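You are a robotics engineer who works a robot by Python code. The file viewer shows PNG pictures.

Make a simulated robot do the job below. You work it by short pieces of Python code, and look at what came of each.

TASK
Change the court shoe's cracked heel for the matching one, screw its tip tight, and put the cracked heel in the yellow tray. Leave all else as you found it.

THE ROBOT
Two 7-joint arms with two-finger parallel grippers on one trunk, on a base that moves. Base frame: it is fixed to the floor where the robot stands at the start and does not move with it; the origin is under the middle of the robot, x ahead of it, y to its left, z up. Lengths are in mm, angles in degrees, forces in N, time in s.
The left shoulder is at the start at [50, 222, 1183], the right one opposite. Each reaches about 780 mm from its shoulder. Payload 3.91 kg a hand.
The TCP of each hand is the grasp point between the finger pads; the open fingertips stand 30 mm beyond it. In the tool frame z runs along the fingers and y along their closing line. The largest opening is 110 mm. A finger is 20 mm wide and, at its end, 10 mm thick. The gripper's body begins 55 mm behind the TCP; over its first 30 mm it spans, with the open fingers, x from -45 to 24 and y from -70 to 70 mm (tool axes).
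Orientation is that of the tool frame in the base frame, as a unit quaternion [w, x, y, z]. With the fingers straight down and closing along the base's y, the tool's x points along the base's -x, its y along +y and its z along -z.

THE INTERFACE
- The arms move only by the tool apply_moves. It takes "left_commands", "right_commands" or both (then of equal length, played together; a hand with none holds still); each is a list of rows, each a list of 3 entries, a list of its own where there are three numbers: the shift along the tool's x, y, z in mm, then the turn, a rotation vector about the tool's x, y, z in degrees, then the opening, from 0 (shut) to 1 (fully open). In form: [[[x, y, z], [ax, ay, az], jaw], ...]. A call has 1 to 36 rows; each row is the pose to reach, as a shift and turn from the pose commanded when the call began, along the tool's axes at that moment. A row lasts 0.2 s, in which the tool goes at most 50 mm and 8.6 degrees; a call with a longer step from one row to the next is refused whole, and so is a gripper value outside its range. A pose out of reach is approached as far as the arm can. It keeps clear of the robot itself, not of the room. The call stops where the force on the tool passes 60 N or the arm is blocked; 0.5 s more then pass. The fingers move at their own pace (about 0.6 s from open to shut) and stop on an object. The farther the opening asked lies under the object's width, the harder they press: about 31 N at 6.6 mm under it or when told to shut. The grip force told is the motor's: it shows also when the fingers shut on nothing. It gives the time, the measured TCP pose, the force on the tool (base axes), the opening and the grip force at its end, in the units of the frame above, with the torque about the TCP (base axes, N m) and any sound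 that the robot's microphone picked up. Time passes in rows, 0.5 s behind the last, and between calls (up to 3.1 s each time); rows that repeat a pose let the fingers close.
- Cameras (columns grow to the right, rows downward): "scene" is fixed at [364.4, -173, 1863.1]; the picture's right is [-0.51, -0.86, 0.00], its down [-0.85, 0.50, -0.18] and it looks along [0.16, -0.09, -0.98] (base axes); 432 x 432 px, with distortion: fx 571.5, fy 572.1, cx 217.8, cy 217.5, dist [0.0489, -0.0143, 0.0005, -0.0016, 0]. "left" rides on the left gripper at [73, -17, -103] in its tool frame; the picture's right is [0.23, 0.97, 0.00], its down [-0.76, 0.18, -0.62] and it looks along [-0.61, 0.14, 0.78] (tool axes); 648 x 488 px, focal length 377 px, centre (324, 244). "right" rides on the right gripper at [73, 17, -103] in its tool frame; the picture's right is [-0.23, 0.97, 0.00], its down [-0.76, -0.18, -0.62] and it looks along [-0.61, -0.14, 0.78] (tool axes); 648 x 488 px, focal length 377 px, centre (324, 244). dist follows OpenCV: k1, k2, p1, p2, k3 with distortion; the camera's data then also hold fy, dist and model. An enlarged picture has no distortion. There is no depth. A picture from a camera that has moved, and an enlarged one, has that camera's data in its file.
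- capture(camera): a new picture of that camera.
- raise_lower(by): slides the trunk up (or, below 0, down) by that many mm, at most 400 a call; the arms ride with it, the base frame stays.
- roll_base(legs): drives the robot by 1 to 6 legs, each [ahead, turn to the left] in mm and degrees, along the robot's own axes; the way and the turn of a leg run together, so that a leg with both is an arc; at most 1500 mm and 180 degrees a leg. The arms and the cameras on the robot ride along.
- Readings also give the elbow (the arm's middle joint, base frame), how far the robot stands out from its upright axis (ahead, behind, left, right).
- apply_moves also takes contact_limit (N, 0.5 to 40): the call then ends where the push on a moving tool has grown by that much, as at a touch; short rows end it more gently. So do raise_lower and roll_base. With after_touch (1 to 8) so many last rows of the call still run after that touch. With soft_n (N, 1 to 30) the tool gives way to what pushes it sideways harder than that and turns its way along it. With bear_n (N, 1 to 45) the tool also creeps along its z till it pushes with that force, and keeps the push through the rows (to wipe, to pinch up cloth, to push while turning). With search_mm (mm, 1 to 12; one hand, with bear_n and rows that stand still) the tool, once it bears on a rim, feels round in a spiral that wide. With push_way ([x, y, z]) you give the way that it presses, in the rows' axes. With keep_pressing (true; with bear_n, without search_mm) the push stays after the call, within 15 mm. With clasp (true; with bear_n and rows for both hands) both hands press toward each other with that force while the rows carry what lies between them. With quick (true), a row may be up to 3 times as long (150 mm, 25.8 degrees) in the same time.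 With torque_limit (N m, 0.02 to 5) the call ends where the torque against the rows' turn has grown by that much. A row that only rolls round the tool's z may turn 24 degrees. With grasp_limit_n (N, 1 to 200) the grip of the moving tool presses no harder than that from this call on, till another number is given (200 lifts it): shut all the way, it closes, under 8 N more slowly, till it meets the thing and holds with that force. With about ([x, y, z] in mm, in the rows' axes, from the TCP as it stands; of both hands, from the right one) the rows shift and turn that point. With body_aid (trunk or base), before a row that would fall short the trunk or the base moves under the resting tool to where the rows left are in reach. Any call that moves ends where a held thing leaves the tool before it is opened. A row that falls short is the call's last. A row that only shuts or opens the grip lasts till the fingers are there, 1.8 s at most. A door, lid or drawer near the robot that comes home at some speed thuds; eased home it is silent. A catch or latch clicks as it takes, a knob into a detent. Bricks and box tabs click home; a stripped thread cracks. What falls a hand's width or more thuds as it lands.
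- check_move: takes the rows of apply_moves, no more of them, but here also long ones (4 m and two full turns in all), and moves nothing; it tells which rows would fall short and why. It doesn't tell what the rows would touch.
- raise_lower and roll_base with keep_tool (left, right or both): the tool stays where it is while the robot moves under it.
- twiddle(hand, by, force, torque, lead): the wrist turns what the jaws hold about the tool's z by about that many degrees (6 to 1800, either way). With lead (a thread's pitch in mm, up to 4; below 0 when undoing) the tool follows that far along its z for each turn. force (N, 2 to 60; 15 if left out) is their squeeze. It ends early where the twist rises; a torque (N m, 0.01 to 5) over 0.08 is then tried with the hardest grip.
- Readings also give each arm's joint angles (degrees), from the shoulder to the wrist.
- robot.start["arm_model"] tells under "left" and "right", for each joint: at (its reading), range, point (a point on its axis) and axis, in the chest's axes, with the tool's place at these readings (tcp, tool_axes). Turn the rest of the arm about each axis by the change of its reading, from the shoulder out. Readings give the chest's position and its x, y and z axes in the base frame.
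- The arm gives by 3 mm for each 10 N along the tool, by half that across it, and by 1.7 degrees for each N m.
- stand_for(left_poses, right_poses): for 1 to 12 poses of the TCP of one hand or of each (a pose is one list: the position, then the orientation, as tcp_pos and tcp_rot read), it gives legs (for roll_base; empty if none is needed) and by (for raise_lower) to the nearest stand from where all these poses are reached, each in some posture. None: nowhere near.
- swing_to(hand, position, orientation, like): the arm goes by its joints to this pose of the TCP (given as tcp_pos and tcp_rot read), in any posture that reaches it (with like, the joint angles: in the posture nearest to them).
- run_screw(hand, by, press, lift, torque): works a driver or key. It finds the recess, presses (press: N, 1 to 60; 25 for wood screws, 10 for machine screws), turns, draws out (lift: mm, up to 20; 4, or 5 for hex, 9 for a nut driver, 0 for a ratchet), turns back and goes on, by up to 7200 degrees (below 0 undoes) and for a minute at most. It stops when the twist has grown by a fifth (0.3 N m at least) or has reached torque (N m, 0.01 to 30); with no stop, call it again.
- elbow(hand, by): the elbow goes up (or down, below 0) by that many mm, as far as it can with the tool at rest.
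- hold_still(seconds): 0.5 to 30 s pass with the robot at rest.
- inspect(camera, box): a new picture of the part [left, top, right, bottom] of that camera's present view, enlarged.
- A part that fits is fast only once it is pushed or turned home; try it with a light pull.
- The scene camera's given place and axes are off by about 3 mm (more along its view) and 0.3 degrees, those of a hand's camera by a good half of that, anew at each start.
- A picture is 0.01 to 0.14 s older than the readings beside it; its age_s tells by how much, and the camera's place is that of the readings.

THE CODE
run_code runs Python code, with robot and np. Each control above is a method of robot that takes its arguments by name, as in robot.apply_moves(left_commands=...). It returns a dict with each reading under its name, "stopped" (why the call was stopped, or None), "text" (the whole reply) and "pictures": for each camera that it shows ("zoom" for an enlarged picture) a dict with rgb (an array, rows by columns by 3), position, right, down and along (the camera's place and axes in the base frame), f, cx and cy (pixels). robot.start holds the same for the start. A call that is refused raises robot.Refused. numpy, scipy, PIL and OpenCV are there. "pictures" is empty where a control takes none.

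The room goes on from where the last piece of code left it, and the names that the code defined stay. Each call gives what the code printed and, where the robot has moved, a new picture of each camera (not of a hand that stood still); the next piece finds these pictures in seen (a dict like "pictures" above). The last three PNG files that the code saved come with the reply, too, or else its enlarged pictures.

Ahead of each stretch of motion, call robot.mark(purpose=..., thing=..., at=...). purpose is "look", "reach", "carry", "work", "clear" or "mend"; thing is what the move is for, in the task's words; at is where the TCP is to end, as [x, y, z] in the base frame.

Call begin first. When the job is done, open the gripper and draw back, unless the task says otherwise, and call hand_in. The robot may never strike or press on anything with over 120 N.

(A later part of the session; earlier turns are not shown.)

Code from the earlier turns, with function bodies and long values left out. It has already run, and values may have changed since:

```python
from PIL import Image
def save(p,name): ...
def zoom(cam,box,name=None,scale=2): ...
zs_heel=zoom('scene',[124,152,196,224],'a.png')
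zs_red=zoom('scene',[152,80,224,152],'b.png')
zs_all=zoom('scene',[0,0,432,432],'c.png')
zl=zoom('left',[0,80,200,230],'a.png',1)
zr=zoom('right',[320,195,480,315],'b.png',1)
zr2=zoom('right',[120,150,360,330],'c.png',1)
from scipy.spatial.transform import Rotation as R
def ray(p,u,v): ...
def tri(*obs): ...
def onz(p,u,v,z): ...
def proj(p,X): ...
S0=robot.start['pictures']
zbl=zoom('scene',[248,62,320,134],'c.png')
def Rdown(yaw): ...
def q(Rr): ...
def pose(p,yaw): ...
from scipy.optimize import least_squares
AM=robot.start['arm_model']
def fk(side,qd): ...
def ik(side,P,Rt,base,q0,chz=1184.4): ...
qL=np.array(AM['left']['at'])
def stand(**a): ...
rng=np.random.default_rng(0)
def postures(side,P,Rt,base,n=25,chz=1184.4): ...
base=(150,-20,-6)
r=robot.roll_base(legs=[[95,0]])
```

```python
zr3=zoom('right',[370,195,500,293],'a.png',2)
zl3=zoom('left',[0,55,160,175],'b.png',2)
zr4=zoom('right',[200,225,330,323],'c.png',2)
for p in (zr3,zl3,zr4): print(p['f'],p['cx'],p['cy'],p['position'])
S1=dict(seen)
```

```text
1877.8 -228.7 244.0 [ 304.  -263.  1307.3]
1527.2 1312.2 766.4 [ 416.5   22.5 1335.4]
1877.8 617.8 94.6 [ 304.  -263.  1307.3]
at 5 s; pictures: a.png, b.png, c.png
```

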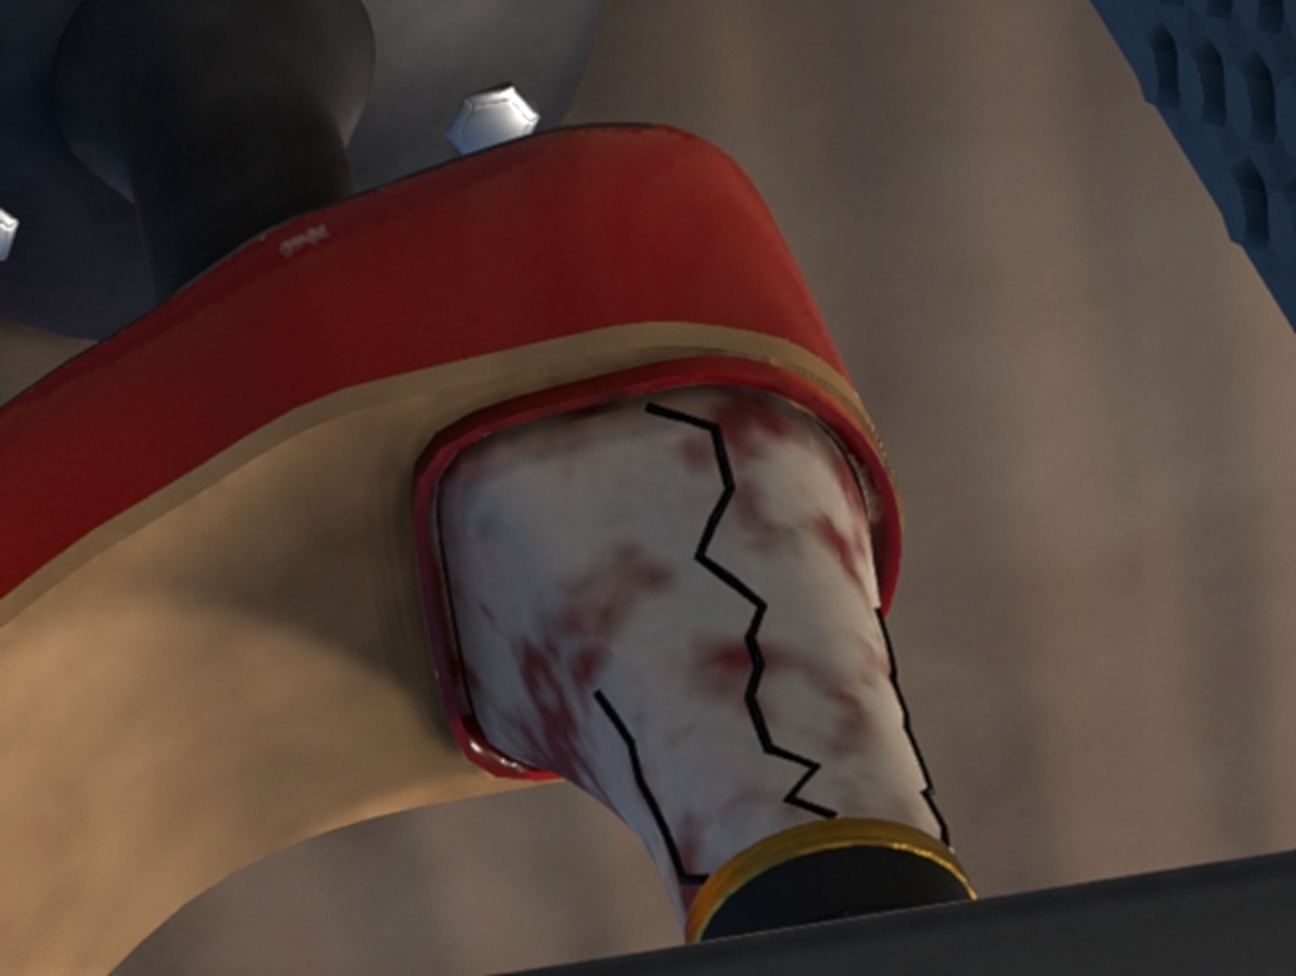

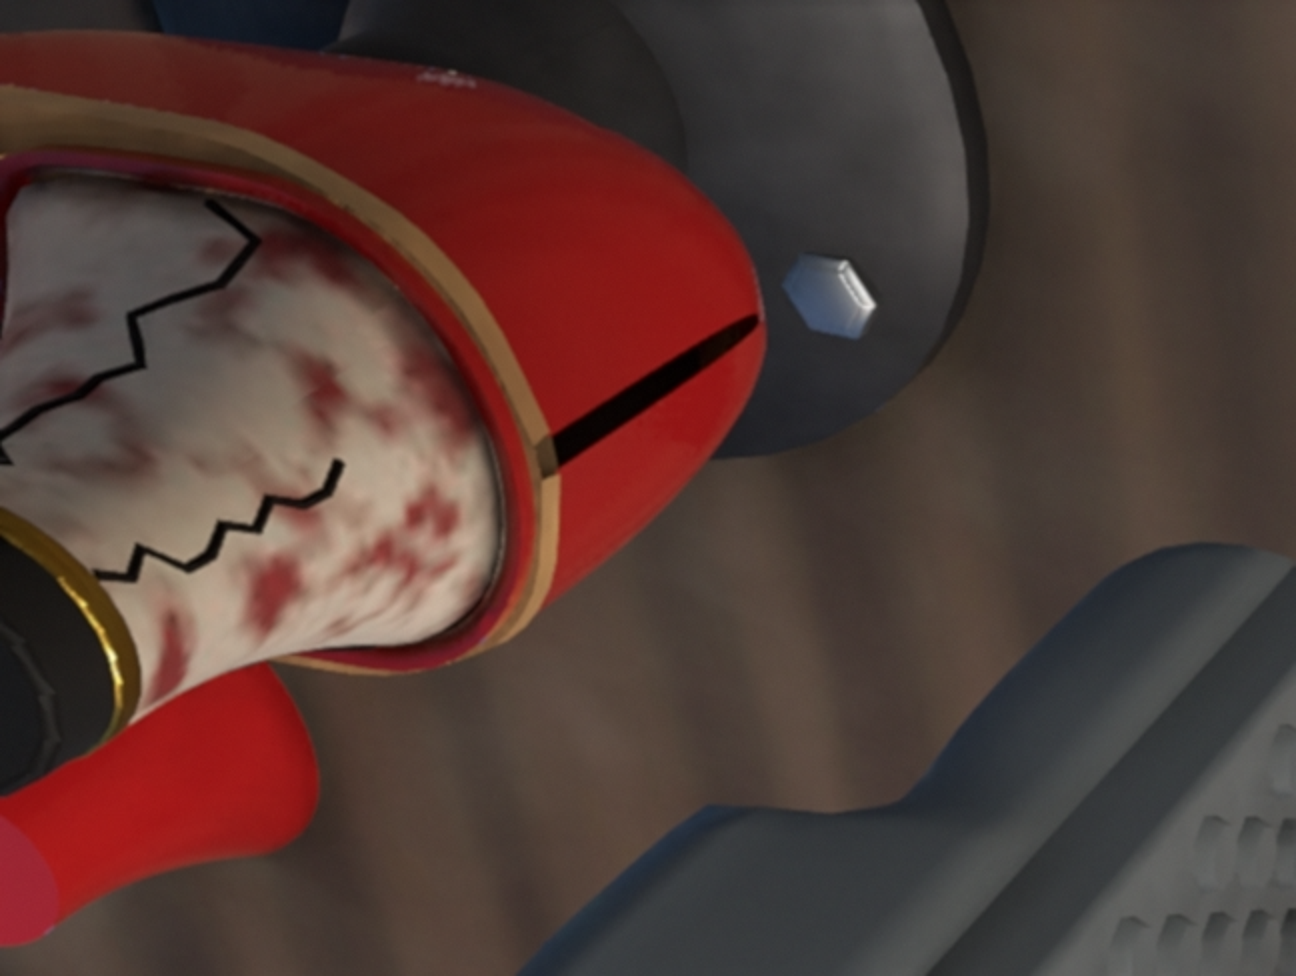

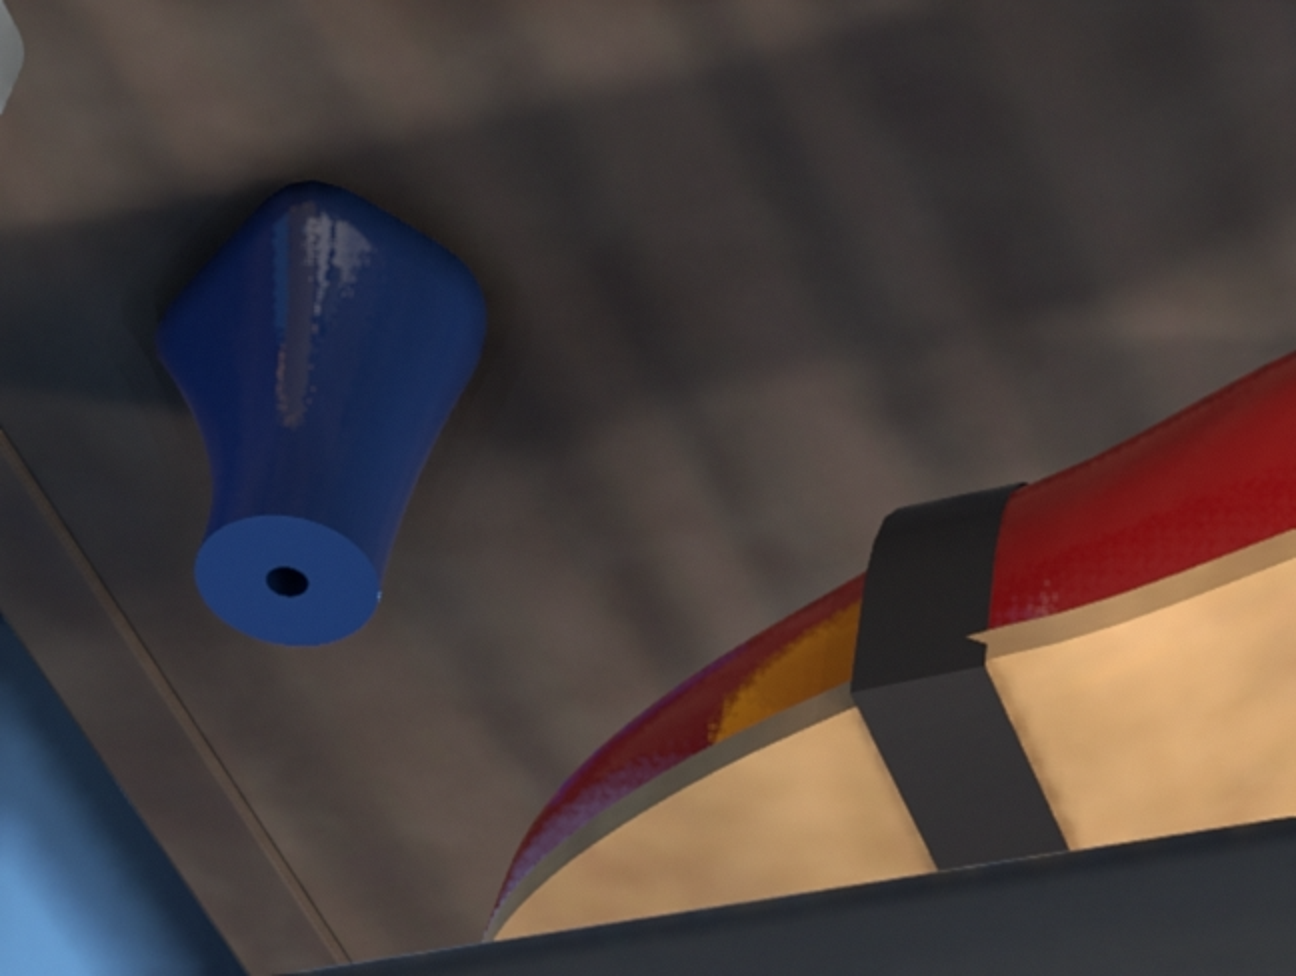

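```python
def H(p,u,v): return (p,u/2-0.25,v/2-0.25)
feat=dict(
 c0=[H(zr3,647,407),H(zl3,209,203),H(zs_heel,500,585)],
 c1=[H(zr3,716,427),H(zl3,256,241),H(zs_heel,452,593)],
 c2=[H(zr3,731,488),H(zl3,221,284),H(zs_heel,437,565)],
 c3=[H(zr3,699,556),H(zl3,132,318),H(zs_heel,457,517)],
 c4=[H(zr3,763,605),H(zl3,140,363),H(zs_heel,413,513)],
 bolt2=[H(zr3,494,115),H(zl3,826,298)],
)
for k,o in feat.items():
    X,e=tri(*o[:2]); s=''
    if len(o)>2:
        s=onz(*o[2],X[2])-X
    print(k,X,e,s)
print('blue top',tri(H(zr4,287,581),H(zbl,436,321)))
print('strap',tri(H(zr4,853,691),H(zs_all,512,291)),tri(H(zr4,986,663),H(zs_all,498,302)))
zs_strap=zoom('scene',[208,88,280,160],'a.png')
```

```text
c0 [ 564.3 -205.9  993.8] [0.4 0.4] [1.3 7.6 0. ]
c1 [ 565.8 -199.6  997.2] [0.4 0.4] [1.3 7.3 0. ]
c2 [ 568.4 -199.8 1004.1] [0.3 0.3] [1.2 7.5 0. ]
c3 [ 570.8 -204.8 1011.1] [0.5 0.5] [1.3 7.4 0. ]
c4 [ 572.1 -200.2 1018.4] [0.3 0.3] [1.5 7.5 0. ]
bolt2 [ 609.9 -201.9  872.4] [1.3 1.3] 
blue top (array([ 650.3, -483.3,  915.1]), array([4.2, 4.2]))
strap (array([ 555.6, -356.7, 1052. ]), array([4.3, 4.3])) (array([ 553.7, -343.1, 1052.9]), array([3.9, 3.9]))
at 5 s; pictures: a.png
```

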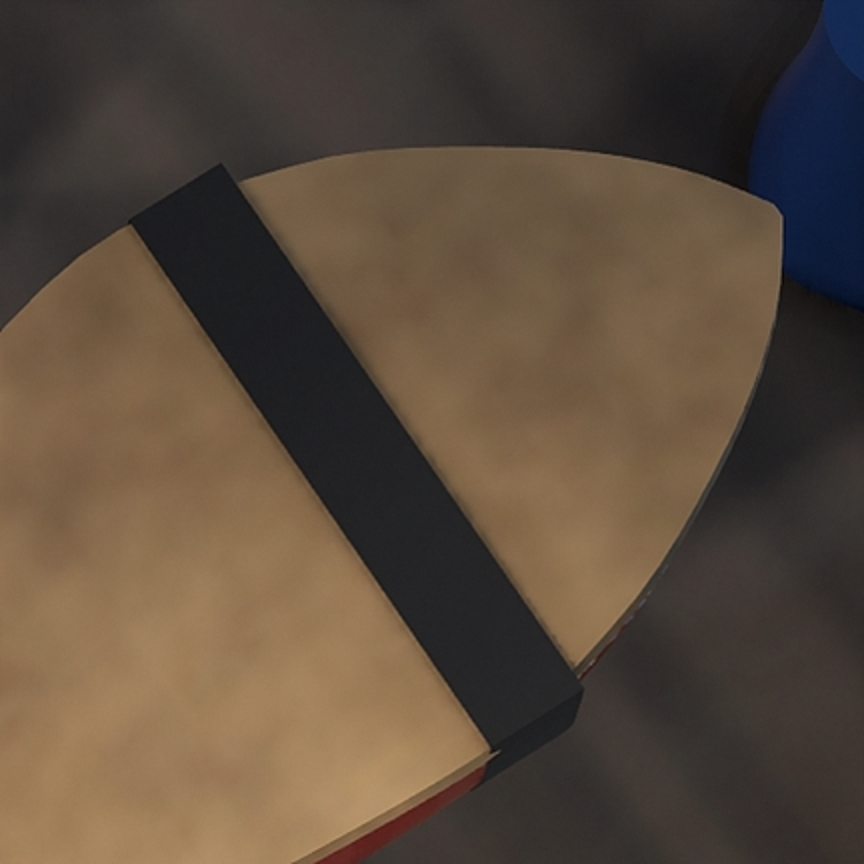

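```python
def C(p):
    p=dict(p); 
    # turn the scene camera a little so that the crack agrees
    X=np.array([568,-202,1005.]); o=np.array(p['position']); a=X+[1.3,7.5,0]-o; b=X-o
    Rc=R.from_rotvec(0.7*np.cross(a,b)/np.linalg.norm(a)/np.linalg.norm(b))
    for k in ('right','down','along'): p[k]=Rc.apply(p[k])
    p['position']=o-0.3*np.array([1.3,7.5,0]); return p
cs_heel,cs_red,cs_all,cs_bl,cs_strap=map(C,(zs_heel,zs_red,zs_all,zbl,zs_strap))
print('bolt',tri((cs_heel,411,366.5),(zl,233,78),(zr,298,128)))
print('blue top',tri(H(zr4,287,581),H(cs_bl,436,321)))
print('blue base corner',tri(H(zr4,310,181),H(cs_bl,470,644)))
print('strap',tri(H(zr4,853,691),H(cs_strap,584,686)),tri(H(zr4,986,663),H(cs_strap,492,750)))
def fitcircle(obs,x0):
    def f(x):
        out=[]
        for p,u,v in obs:
            X=onz(p,u,v,x[2]); out.append(np.hypot(X[0]-x[0],X[1]-x[1])-x[3])
        return out
    s=least_squares(f,x0); return s.x,np.round(s.fun,1)
ring=[H(zr3,*a) for a in [(688,925),(715,872),(770,835),(850,818),(920,832),(960,865),(975,895)]]+[H(zl3,*a) for a in [(5,510),(60,542),(105,590),(135,655),(138,700)]]+[H(cs_heel,*a) for a in [(270,437),(335,452),(400,432),(440,385),(447,345)]]
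print('ring',fitcircle(ring,[586,-202,1045,13]))
top=[H(cs_heel,*a) for a in [(217,310),(240,250),(315,216),(390,235),(433,310),(410,385),(335,420),(250,395)]]+[H(zl3,*a) for a in [(15,630),(52,695),(52,745)]]
print('top',fitcircle(top,[586,-202,1058,13]))
for z in (985,990,995):
    print(z,[onz(*H(cs_heel,*a),z) for a in [(490,222),(622,420)]],[onz(*H(zr3,*a),z) for a in [(415,490),(450,720)]])
for a in [(220,164),(130,220),(0,330),(450,147),(780,210)]: print(a,onz(*H(cs_strap,*a),1042))
for z in (905,910,915): print('redtop',onz(*H(cs_red,400,326),z))
```

```text
bolt (array([ 547.3, -240.5,  872.6]), array([1.6, 1.4, 1.4]))
blue top (array([ 650.9, -488.6,  913.2]), array([0.1, 0.1]))
blue base corner (array([ 620. , -483.5,  858.3]), array([0.4, 0.4]))
strap (array([ 554.9, -360.9, 1052.5]), array([0., 0.])) (array([ 553.5, -346.9, 1053. ]), array([0.2, 0.2]))
ring (array([ 588.2, -201.7, 1046.9,   13.7]), array([-0.3,  0.3,  0.6,  0.5,  0.2,  0.1,  0.5, -0.7, -0.2, -0.2, -0.3,
        0. ,  0.2, -0.3, -0.2, -0. , -0.2]))
top (array([ 588.7, -201.8, 1058.4,   13. ]), array([ 0.1,  0.4, -0.2, -0.1,  0. ,  0.3, -0.3, -0. ,  0.2,  0. , -0.3]))
985 [array([ 609.5, -229.4,  985. ]), array([ 577.4, -230.9,  985. ])] [array([ 577. , -229.6,  985. ]), array([ 612.2, -228.6,  985. ])]
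990 [array([ 608.1, -229. ,  990. ]), array([ 576.2, -230.6,  990. ])] [array([ 572.8, -230.1,  990. ]), array([ 607.4, -229.1,  990. ])]
995 [array([ 606.7, -228.7,  995. ]), array([ 574.9, -230.3,  995. ])] [array([ 568.5, -230.6,  995. ]), array([ 602.6, -229.7,  995. ])]
(220, 164) [ 639.5 -359.5 1042. ]
(130, 220) [ 638.9 -345.9 1042. ]
(0, 330) [ 634.7 -324.4 1042. ]
(450, 147) [ 626.6 -385.8 1042. ]
(780, 210) [ 598.2 -417.3 1042. ]
redtop [ 713.5 -322.6  905. ]
redtop [ 711.7 -321.9  910. ]
redtop [ 709.8 -321.1  915. ]
at 5 s; pictures: none, as the robot has not moved
```

```python
ST={}
def upd(r):
    ST.update({k:v for k,v in r.items() if k not in('pictures','text')}); return r
def cur(side):
    w,x,y,z=ST[side+'_tcp_rot']; return np.array(ST[side+'_tcp_pos'],float),R.from_quat([x,y,z,w])
def yawof(Rr):
    xx=Rr.apply([1,0,0]); return np.degrees(np.arctan2(-xx[1],-xx[0]))
def brief(r,side):
    upd(r); P,Rr=cur(side)
    print(side,'t',r['time_s'],'pos',P,'yaw %.1f'%yawof(Rr),'z-axis',np.round(Rr.apply([0,0,1]),3).tolist(),'F',r[side+'_contact_force'],'T',r[side+'_torque'],'w',r[side+'_grip_width'],'g',r[side+'_grasp_force'])
    print('   joints',r[side+'_joint angles'],'elbow',r[side+'_elbow'],'base',r['robot x, y, heading'],'stopped',r['stopped'])
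    ex=[l for l in r['text'].split('\n') if not l.startswith(('time_s','left_','right_','trunk travel','robot x','stands out','chest'))]
    if ex: print('   ',ex)
def rows(side,wps,jaw0=None,v=35.,w=7.,ease=True,start=None):
    # wps: list of (pos, Rotation, jaw); a smooth path through them
    P0,R0=start if start else cur(side)
    if jaw0 is None: jaw0=wps[0][2]
    pts=[(P0,R0,jaw0)]+[(np.array(p,float),r_,j) for p,r_,j in wps]
    seg=[max(np.linalg.norm(b[0]-a[0])/v,np.degrees((a[1].inv()*b[1]).magnitude())/w,1e-6) for a,b in zip(pts,pts[1:])]
    cum=np.r_[0,np.cumsum(seg)];T=cum[-1]
    n=max(1,int(np.ceil(T*(1.25 if ease else 1))))
    out=[]
    for i in range(1,n+1):
        s=i/n
        if ease: s=0.55*s+0.45*(3*s*s-2*s**3)
        s*=T;k=min(np.searchsorted(cum,s-1e-9)-1,len(seg)-1);k=max(k,0);f=(s-cum[k])/seg[k]
        a,b=pts[k],pts[k+1]
        P=a[0]+f*(b[0]-a[0]);Rr=a[1]*R.from_rotvec(f*(a[1].inv()*b[1]).as_rotvec())
        out.append([R0.inv().apply(P-P0).tolist(),np.degrees((R0.inv()*Rr).as_rotvec()).tolist(),float(np.clip(a[2]+f*(b[2]-a[2]),0,1))])
    return out
def go(side,wps,jaw0=None,v=35.,w=7.,ease=True,start=None,extra=0,**kw):
    rs=rows(side,wps,jaw0,v,w,ease,start); rs+=[rs[-1]]*extra
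    r=robot.apply_moves(**{side+'_commands':rs},**kw); brief(r,side); return r
upd(r)
for P in ([588,-202,1078],[588,-202,1170]): print(ik('left',P,Rdown(-45),(88,-2,-30),qL))
robot.mark(purpose='reach',thing="the court shoe's heel tip",at=[455,-166,1232])
r=robot.roll_base(legs=[[0,-30]]); brief(r,'left'); brief(r,'right')
```

```text
(array([105.1,  15.8, -99.3,  66.6, 105.3, -91.1,  34.8]), np.float64(0.002016586334416258), array([ 518.1,   77.9, 1257.1]))
(array([ 112.7,   12. ,  -95.7,   56.8,  109.2, -101.4,   30.6]), np.float64(0.0032701679907150864), array([ 500. ,   65.6, 1296.7]))
left t 6.8 pos [ 454.7 -165.8 1233.3] yaw -29.9 z-axis [0.002, -0.001, -1.0] F [-1.2, 0.0, 0.4] T [-0.02, 0.01, -0.02] w 110.0 g 0.0
   joints [123.3, 17.9, -88.6, 83.8, 120.9, -104.1, 70.3] elbow [485.9, 109.0, 1341.4] base [88.9, -1.0, -29.9] stopped None
    ['stops so far: 1']
right t 6.8 pos [ 199.4 -388.3 1204.1] yaw -30.1 z-axis [-0.002, 0.001, -1.0] F [-0.9, -0.5, 0.5] T [0.01, 0.0, 0.02] w 109.9 g 0.0
   joints [-5.1, 120.5, 37.4, 120.8, -47.9, 97.4, -134.6] elbow [-81.0, -448.7, 1343.1] base [88.9, -1.0, -29.9] stopped None
    ['stops so far: 1']
at 7 s; pictures: scene, right, left
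```

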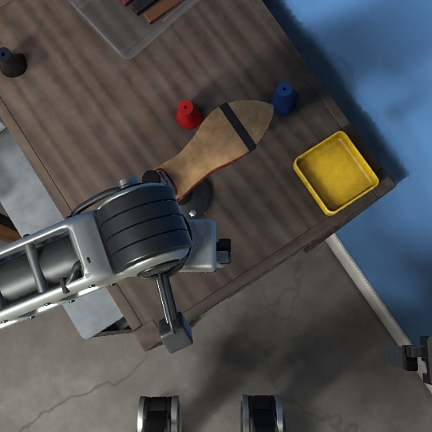

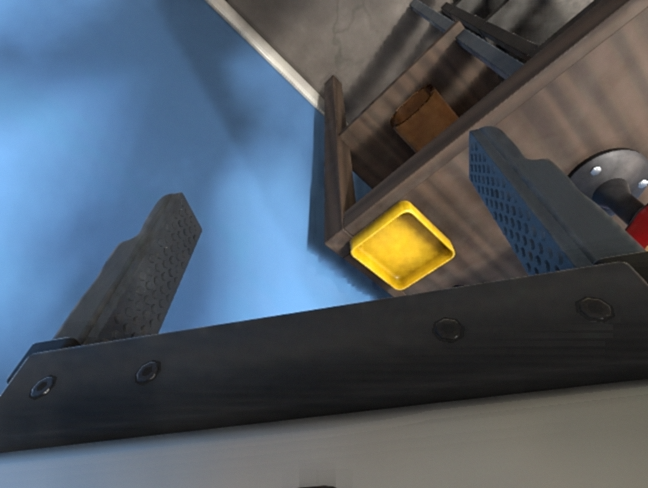

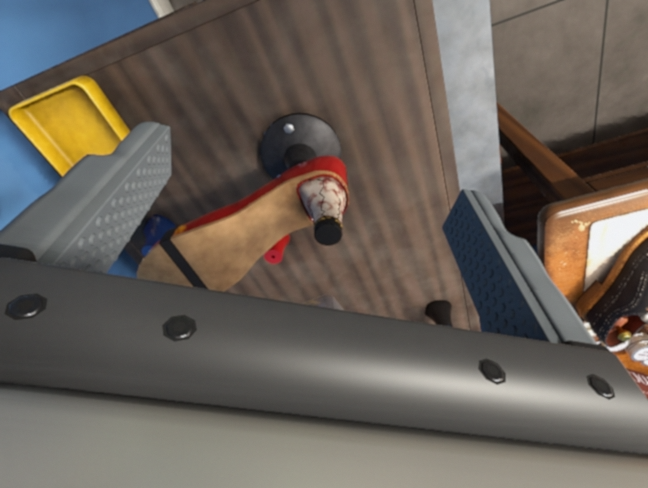

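```python
zl5=zoom('left',[250,170,380,268],'a.png',2)
print(proj(zl5,[588.5,-201.8,1058.4])*2, proj(zl5,[710.5,-321.5,913])*2)
robot.mark(purpose='reach',thing="the heel's tip",at=[588,-202,1108])
r=go('left',[([575,-198,1150],Rdown(-42),0.55),([588.4,-201.8,1108],Rdown(-45),0.45)],jaw0=1.0)
zl6=zoom('left',[230,110,430,260],'b.png',2)
print(proj(zl6,[588.5,-201.8,1058.4])*2)
```

```text
[781.5 654.4] [229.4 869.2]
left t 8.7 pos [ 588.8 -201.2 1106.5] yaw -44.9 z-axis [-0.006, 0.0, -1.0] F [0.6, 0.3, -0.5] T [-0.05, -0.02, 0.02] w 48.8 g 0.0
   joints [106.2, 14.5, -95.4, 62.9, 104.8, -96.0, 33.6] elbow [514.5, 73.7, 1262.7] base [88.9, -1.0, -29.9] stopped None
    ["left joints allow a turn about the tool's z of: [200.0, -140.0]", 'stops so far: 1']
[609.8 314.3]
at 9 s; pictures: scene, left, a.png, b.png
```

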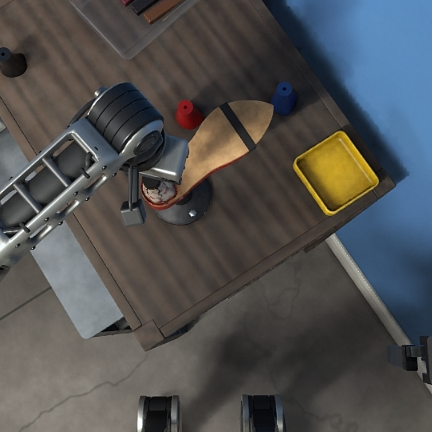

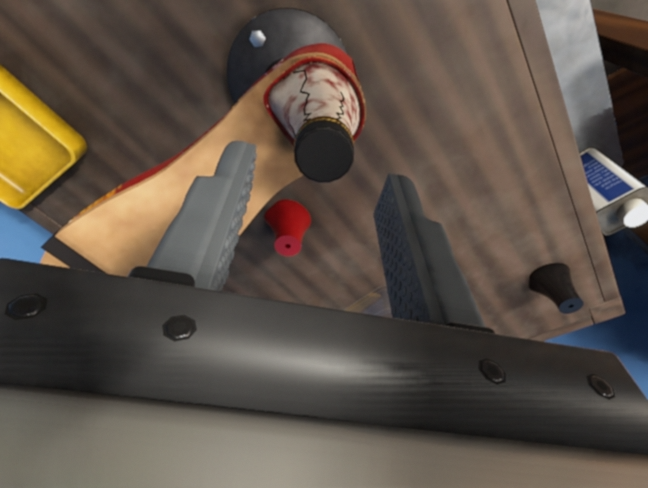

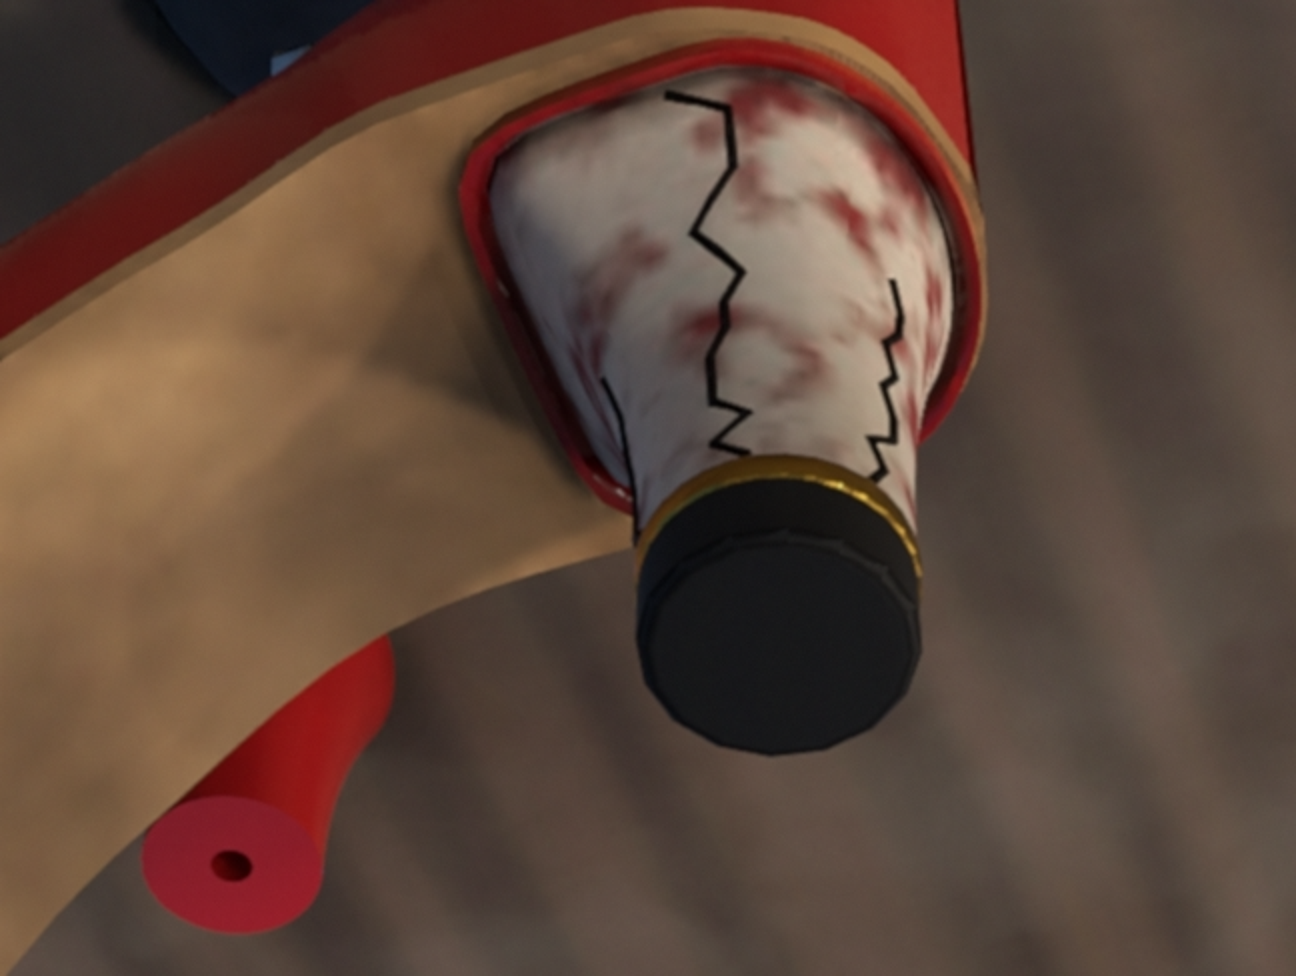

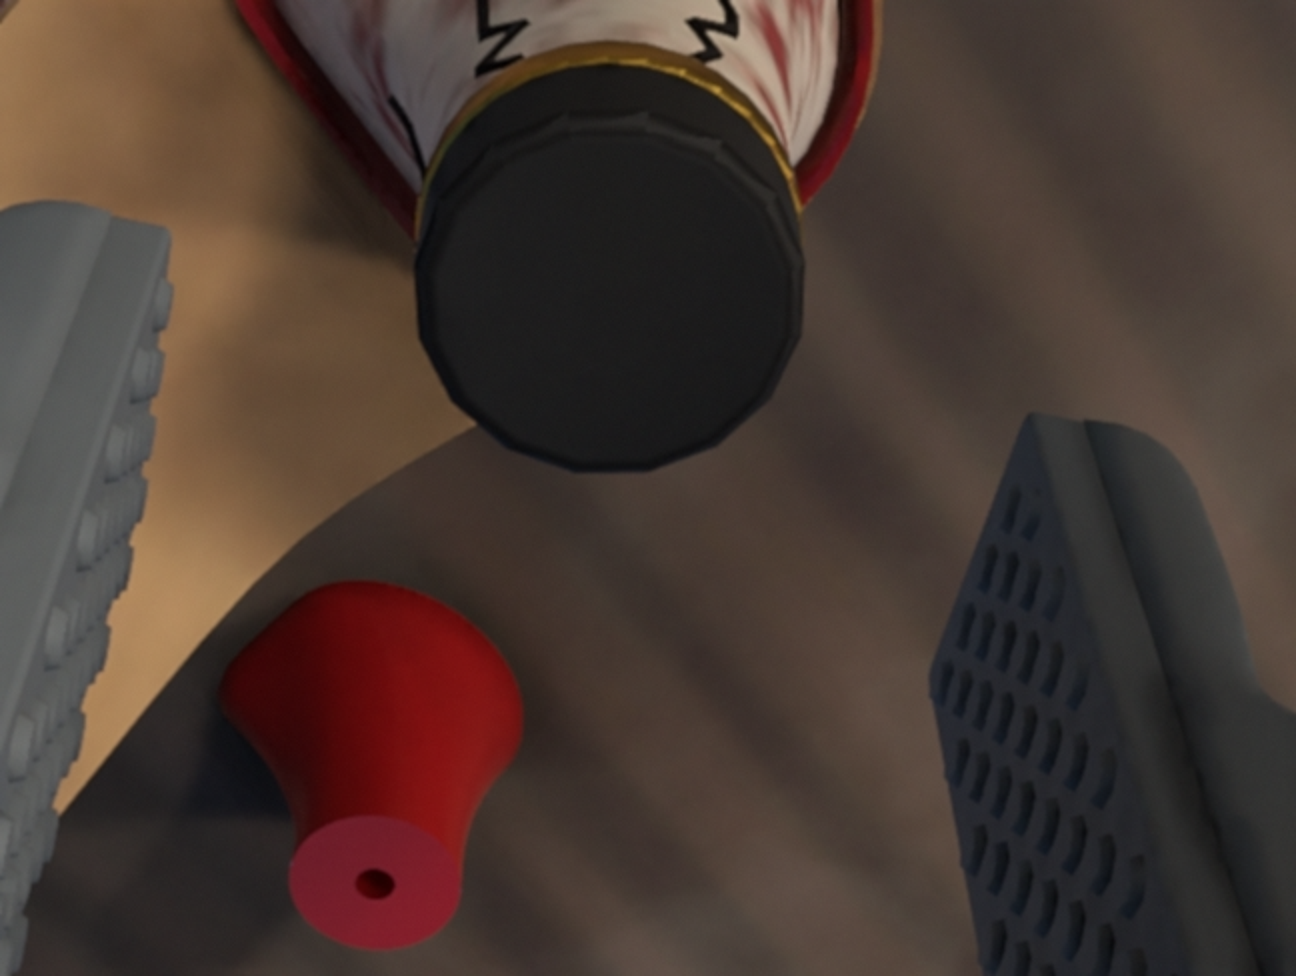

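```python
np.set_printoptions(precision=2,suppress=True)
top6=[H(zl6,*a) for a in [(415,270),(418,335),(450,397),(507,447),(578,472),(650,471),(722,446),(773,397),(803,330),(804,265),(645,113),(562,113),(720,142)]]
top5=[H(zl5,*a) for a in [(636,640),(645,680),(672,718),(718,745),(772,756),(828,750),(878,725),(910,688),(922,645),(785,531),(840,540),(730,537)]]
print(fitcircle(top5+top6,[588,-202,1058,13]))
ring6=[H(zl6,*a) for a in [(420,195),(450,120),(510,66),(610,41),(700,60),(770,125),(800,195)]]
ring5=[H(zl5,*a) for a in [(636,560),(665,500),(720,465),(785,454),(850,470),(900,515),(922,570)]]
print(fitcircle(ring5+ring6,[588,-202,1046,13.5]))
print('red top',tri(H(zl5,231,865),H(zl6,375,883),H(cs_red,400,326)))
P,Rr=cur('left');w=ST['left_grip_width']
for c in [(10,w/2,30),(-10,w/2,30),(10,-w/2,30),(-10,-w/2,30)]: print(c,proj(zl6,P+Rr.apply(c))*2)
print(Rr.inv().apply(zl6['position']-P))
```

```text
(array([ 588.02, -201.65, 1057.58,   13.24]), array([ 0.3,  0.2,  0.2,  0.1,  0. ,  0. , -0.1, -0.2, -0.2, -0.2, -0.1,
       -0. , -0.1, -0.1, -0.2, -0.2, -0.2, -0.1,  0.2,  0.1,  0.1,  0.1,
        0.1,  0.2,  0.1]))
(array([ 587.89, -201.73, 1046.39,   13.66]), array([ 0.1,  0.1,  0. ,  0. , -0.1, -0.5, -0.1, -0.2, -0. ,  0. ,  0.1,
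        0.3,  0.1,  0.2]))
red top (array([ 711.51, -321.88,  910.1 ]), array([0.41, 0.48, 0.1 ]))
(10, 24.4, 30) [1049.35  378.91]
(-10, 24.4, 30) [946.21 648.92]
(10, -24.4, 30) [246.3  203.78]
(-10, -24.4, 30) [202.25 499.96]
[  71.02  -17.24 -103.99]
at 9 s; pictures: none, as the robot has not moved
```

```python
zf1=zoom('left',[170,130,310,310],'a.png',2)
zf2=zoom('left',[350,160,510,340],'b.png',2)
for z in (zf1,zf2):
    print(z['rgb'].shape,z['f'])
    for c in [(10,w/2,30),(-10,w/2,30),(10,-w/2,30),(-10,-w/2,30)]: print(c,proj(z,P+Rr.apply(c))*2)
Image.fromarray(S1['left']['rgb']).crop((100,100,540,280)).resize((1320,540),Image.BICUBIC).save('c.png')
```

```text
(488, 648, 3) 1022.4
(10, 24.4, 30) [1471.71  206.93]
(-10, 24.4, 30) [1385.41  432.87]
(10, -24.4, 30) [799.73  60.37]
(-10, -24.4, 30) [762.87 308.22]
(488, 648, 3) 1022.4
(10, 24.4, 30) [441.51  44.13]
(-10, 24.4, 30) [355.21 270.07]
(10, -24.4, 30) [-230.47 -102.43]
(-10, -24.4, 30) [-267.33  145.42]
at 9 s; pictures: a.png, b.png, c.png
```

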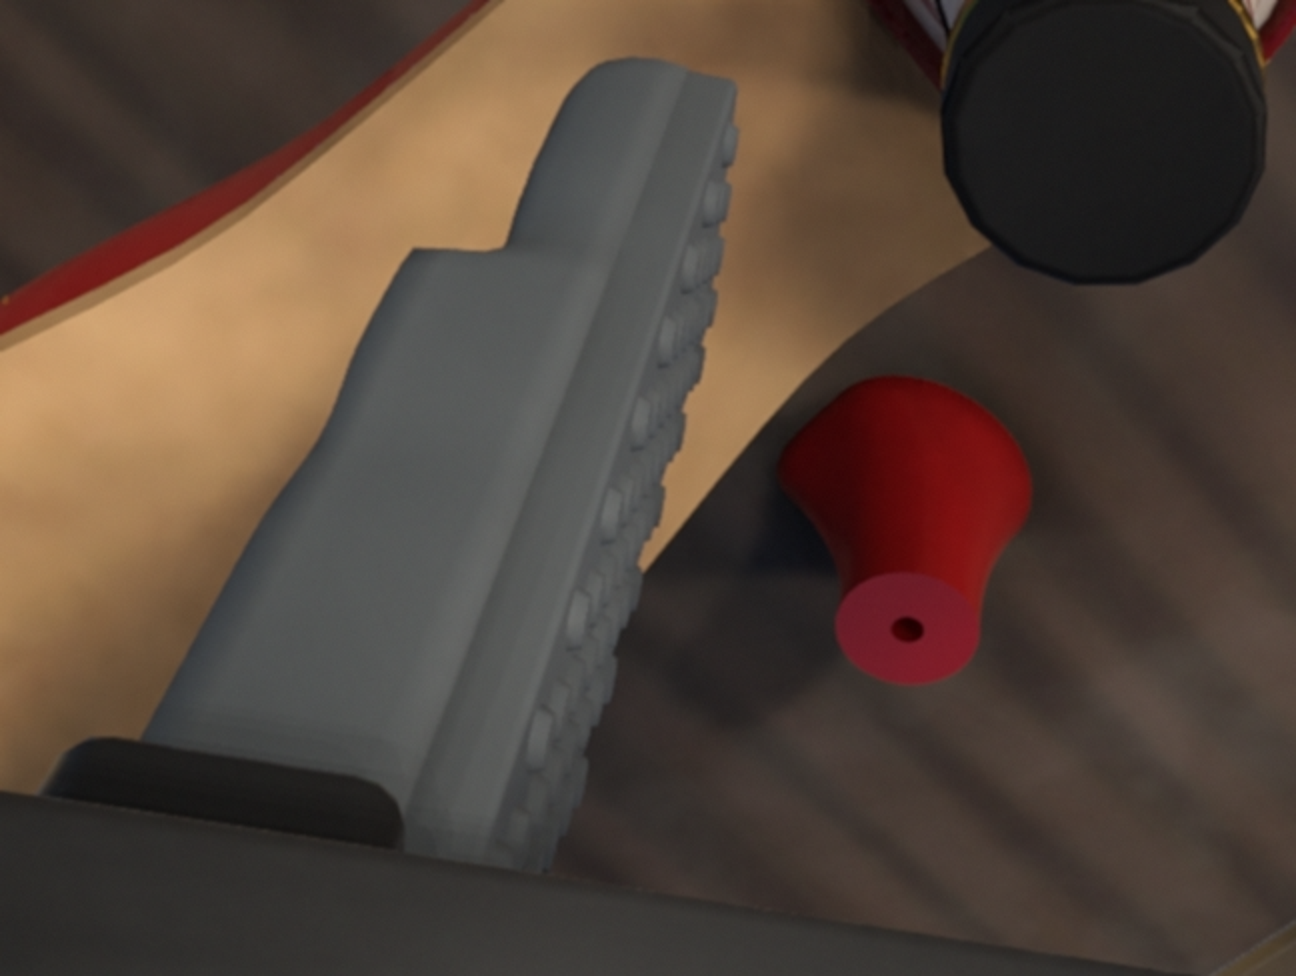

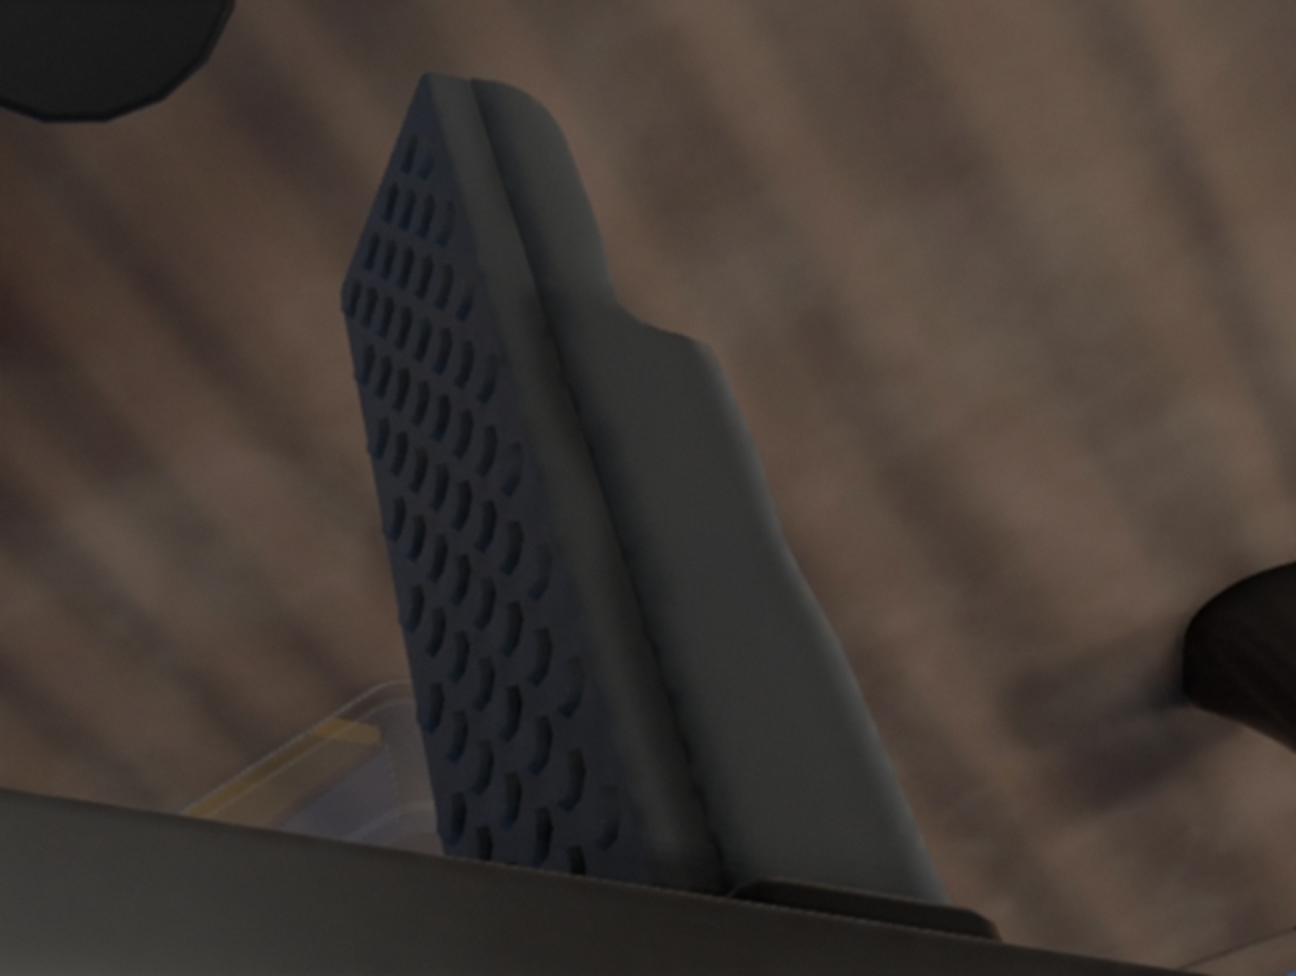

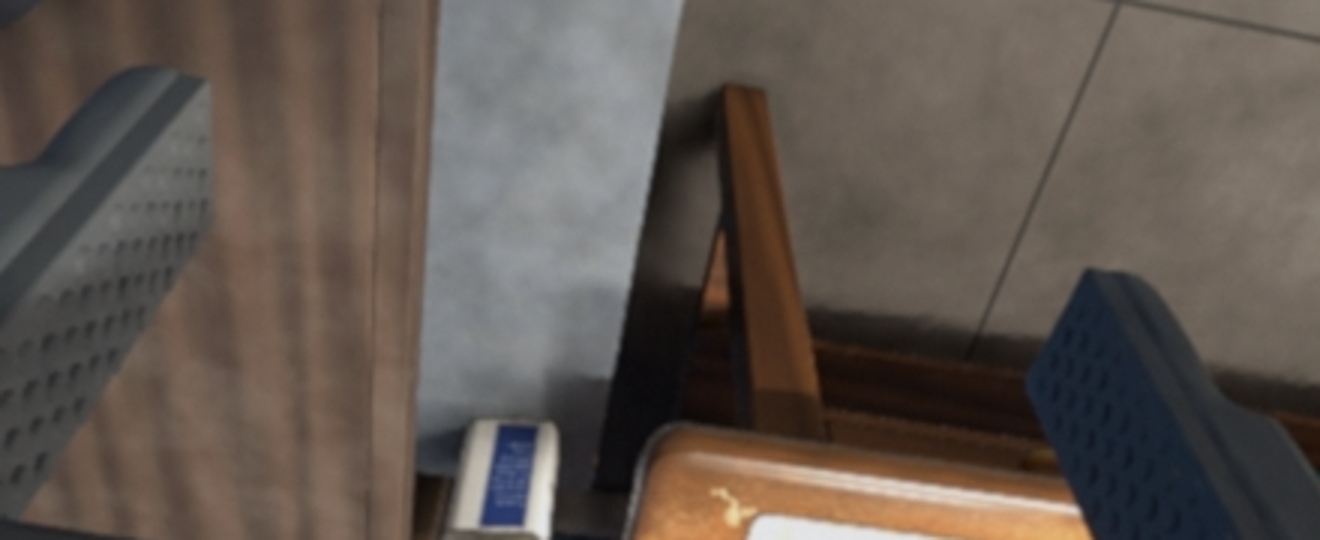

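```python
def intool(p,u,v,P,Rr,z):
    o,d=ray(p,u,v); o=Rr.inv().apply(o-P); d=Rr.inv().apply(d); return o+d*(z-o[2])/d[2]
for o in [H(zf1,736,80),H(zf2,428,72),H(zf2,341,292)]: print(intool(*o,P,Rr,30))
s=robot.start; w_,x_,y_,z_=s['left_tcp_rot']; P0=np.array(s['left_tcp_pos']);R0=R.from_quat([x_,y_,z_,w_])
for u,v in [(210,79),(213,222),(1087,268),(1027,382)]: print(intool(S0['left'],100+u/3-0.33,100+v/3-0.33,P0,R0,30))
w_,x_,y_,z_=s['right_tcp_rot']; P0r=np.array(s['right_tcp_pos']);R0r=R.from_quat([x_,y_,z_,w_])
for o in [(zr2,168,116),(zr2,222,218),(S0['right'],470,131),(S0['right'],469,177)]: print('R',intool(*o,P0r,R0r,30))
print('tip in tool',Rr.inv().apply(np.array([588,-201.7,1057.6])-P))
```

```text
[  7.61 -28.53  30.  ]
[ 7.69 24.15 30.  ]
[-12.17  23.9   30.  ]
[  8.84 -60.77  30.  ]
[-10.86 -60.84  30.  ]
[ 8.58 53.8  30.  ]
[-10.89  53.8   30.  ]
R [  8.87 -58.98  30.  ]
R [-10.92 -59.18  30.  ]
R [ 8.83 55.94 30.  ]
R [-10.58  55.69  30.  ]
tip in tool [-0.02 -0.72 48.9 ]
at 9 s; pictures: none, as the robot has not moved
```

```python
robot.mark(purpose='reach',thing="the heel's tip",at=[589,-199,1077])
rs=rows('left',[([588.8,-199.2,1077.0],Rdown(-45),0.33)],jaw0=0.45,v=12)
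rs+=[[rs[-1][0],rs[-1][1],0.0]]*3
r=robot.apply_moves(left_commands=rs,grasp_limit_n=15); brief(r,'left')
zg=zoom('left',[230,110,430,260],'a.png',2)
```

```text
left t 10.9 pos [ 589.1 -199.8 1077.5] yaw -44.9 z-axis [0.001, -0.003, -1.0] F [1.0, 2.7, 0.8] T [-0.03, 0.0, -0.06] w 25.7 g 14.8
   joints [103.4, 16.0, -96.1, 66.2, 102.6, -92.9, 35.0] elbow [522.3, 80.2, 1249.2] base [88.9, -1.0, -29.9] stopped None
    ["left joints allow a turn about the tool's z of: [200.0, -140.0]", 'stops so far: 1']
at 11 s; pictures: scene, left, a.png
```

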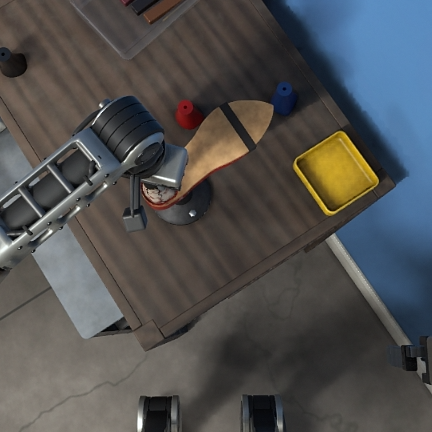

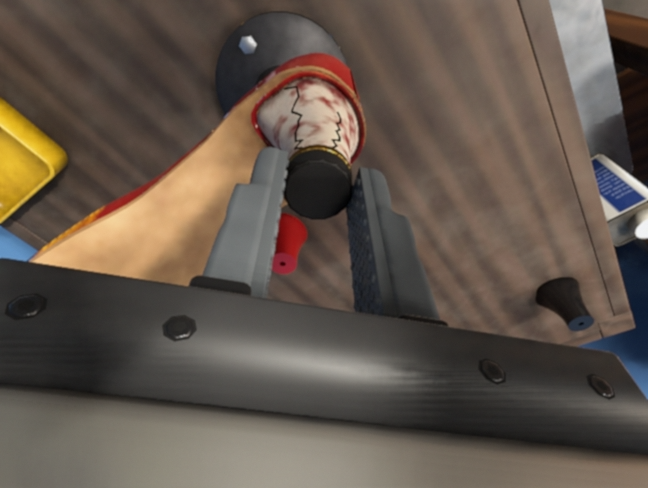

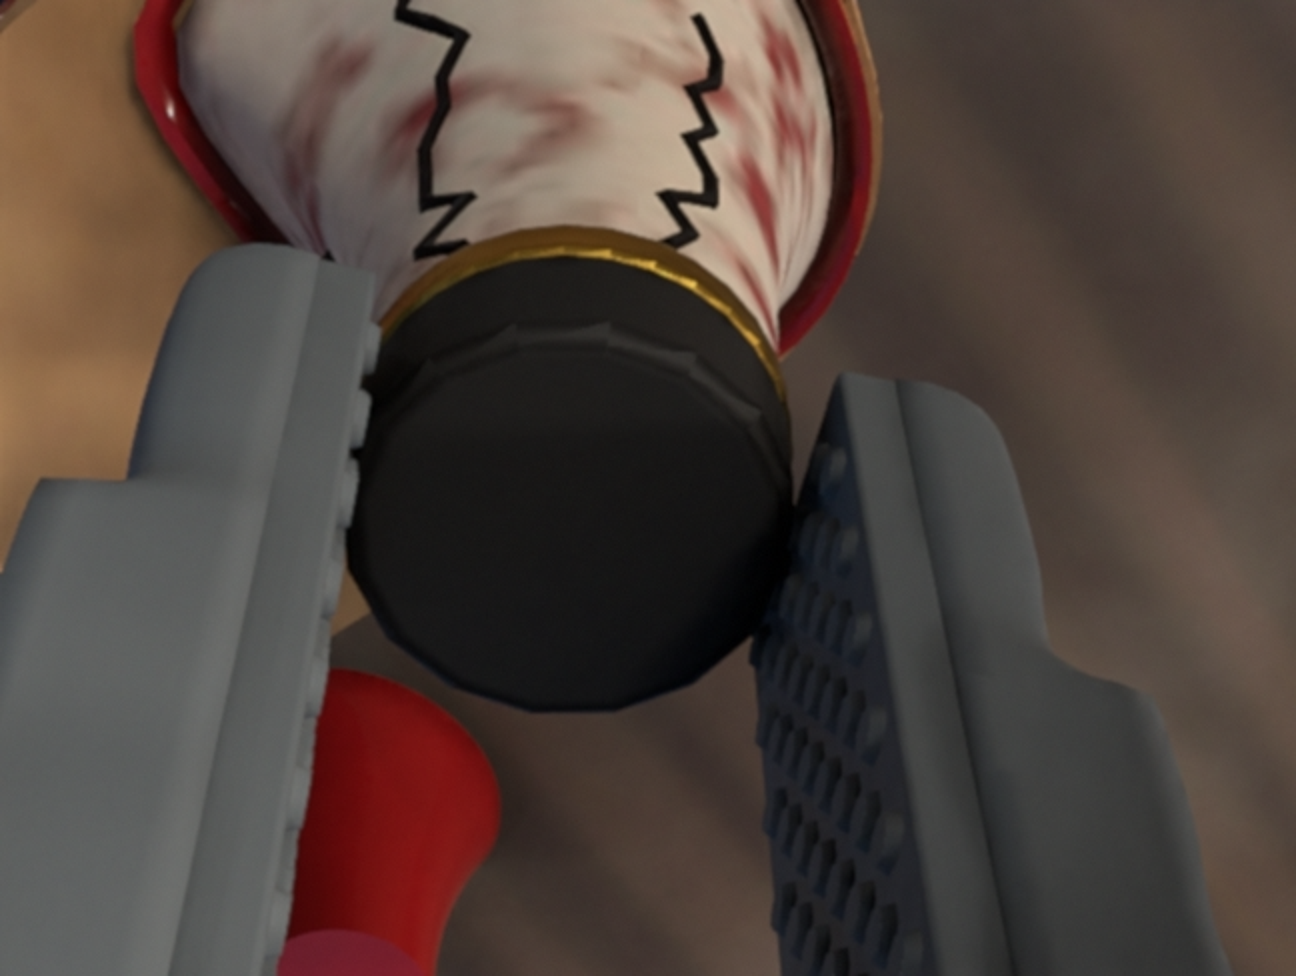

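```python
TIPGRIP=cur('left')
robot.mark(purpose='work',thing="the heel's tip",at=[589,-200,1079])
r=robot.twiddle(hand='left',by=-360,force=25,torque=0.6,lead=-1.5); brief(r,'left')
zg2=zoom('left',[230,110,430,260],'a.png',2)
```

```text
left t 43.7 pos [ 590.6 -200.5 1078.3] yaw -45.2 z-axis [0.007, 0.006, -1.0] F [-0.3, 0.0, 0.1] T [-0.02, -0.02, 0.01] w 40.6 g 0.0
   joints [90.1, 14.2, -72.4, 65.6, 82.2, -106.3, 35.1] elbow [524.1, 70.6, 1192.8] base [88.9, -1.0, -29.9] stopped None
    ['stops so far: 1', 'fingers rolled: -360.0', 'strokes: 4']
at 44 s; pictures: scene, left, a.png
```

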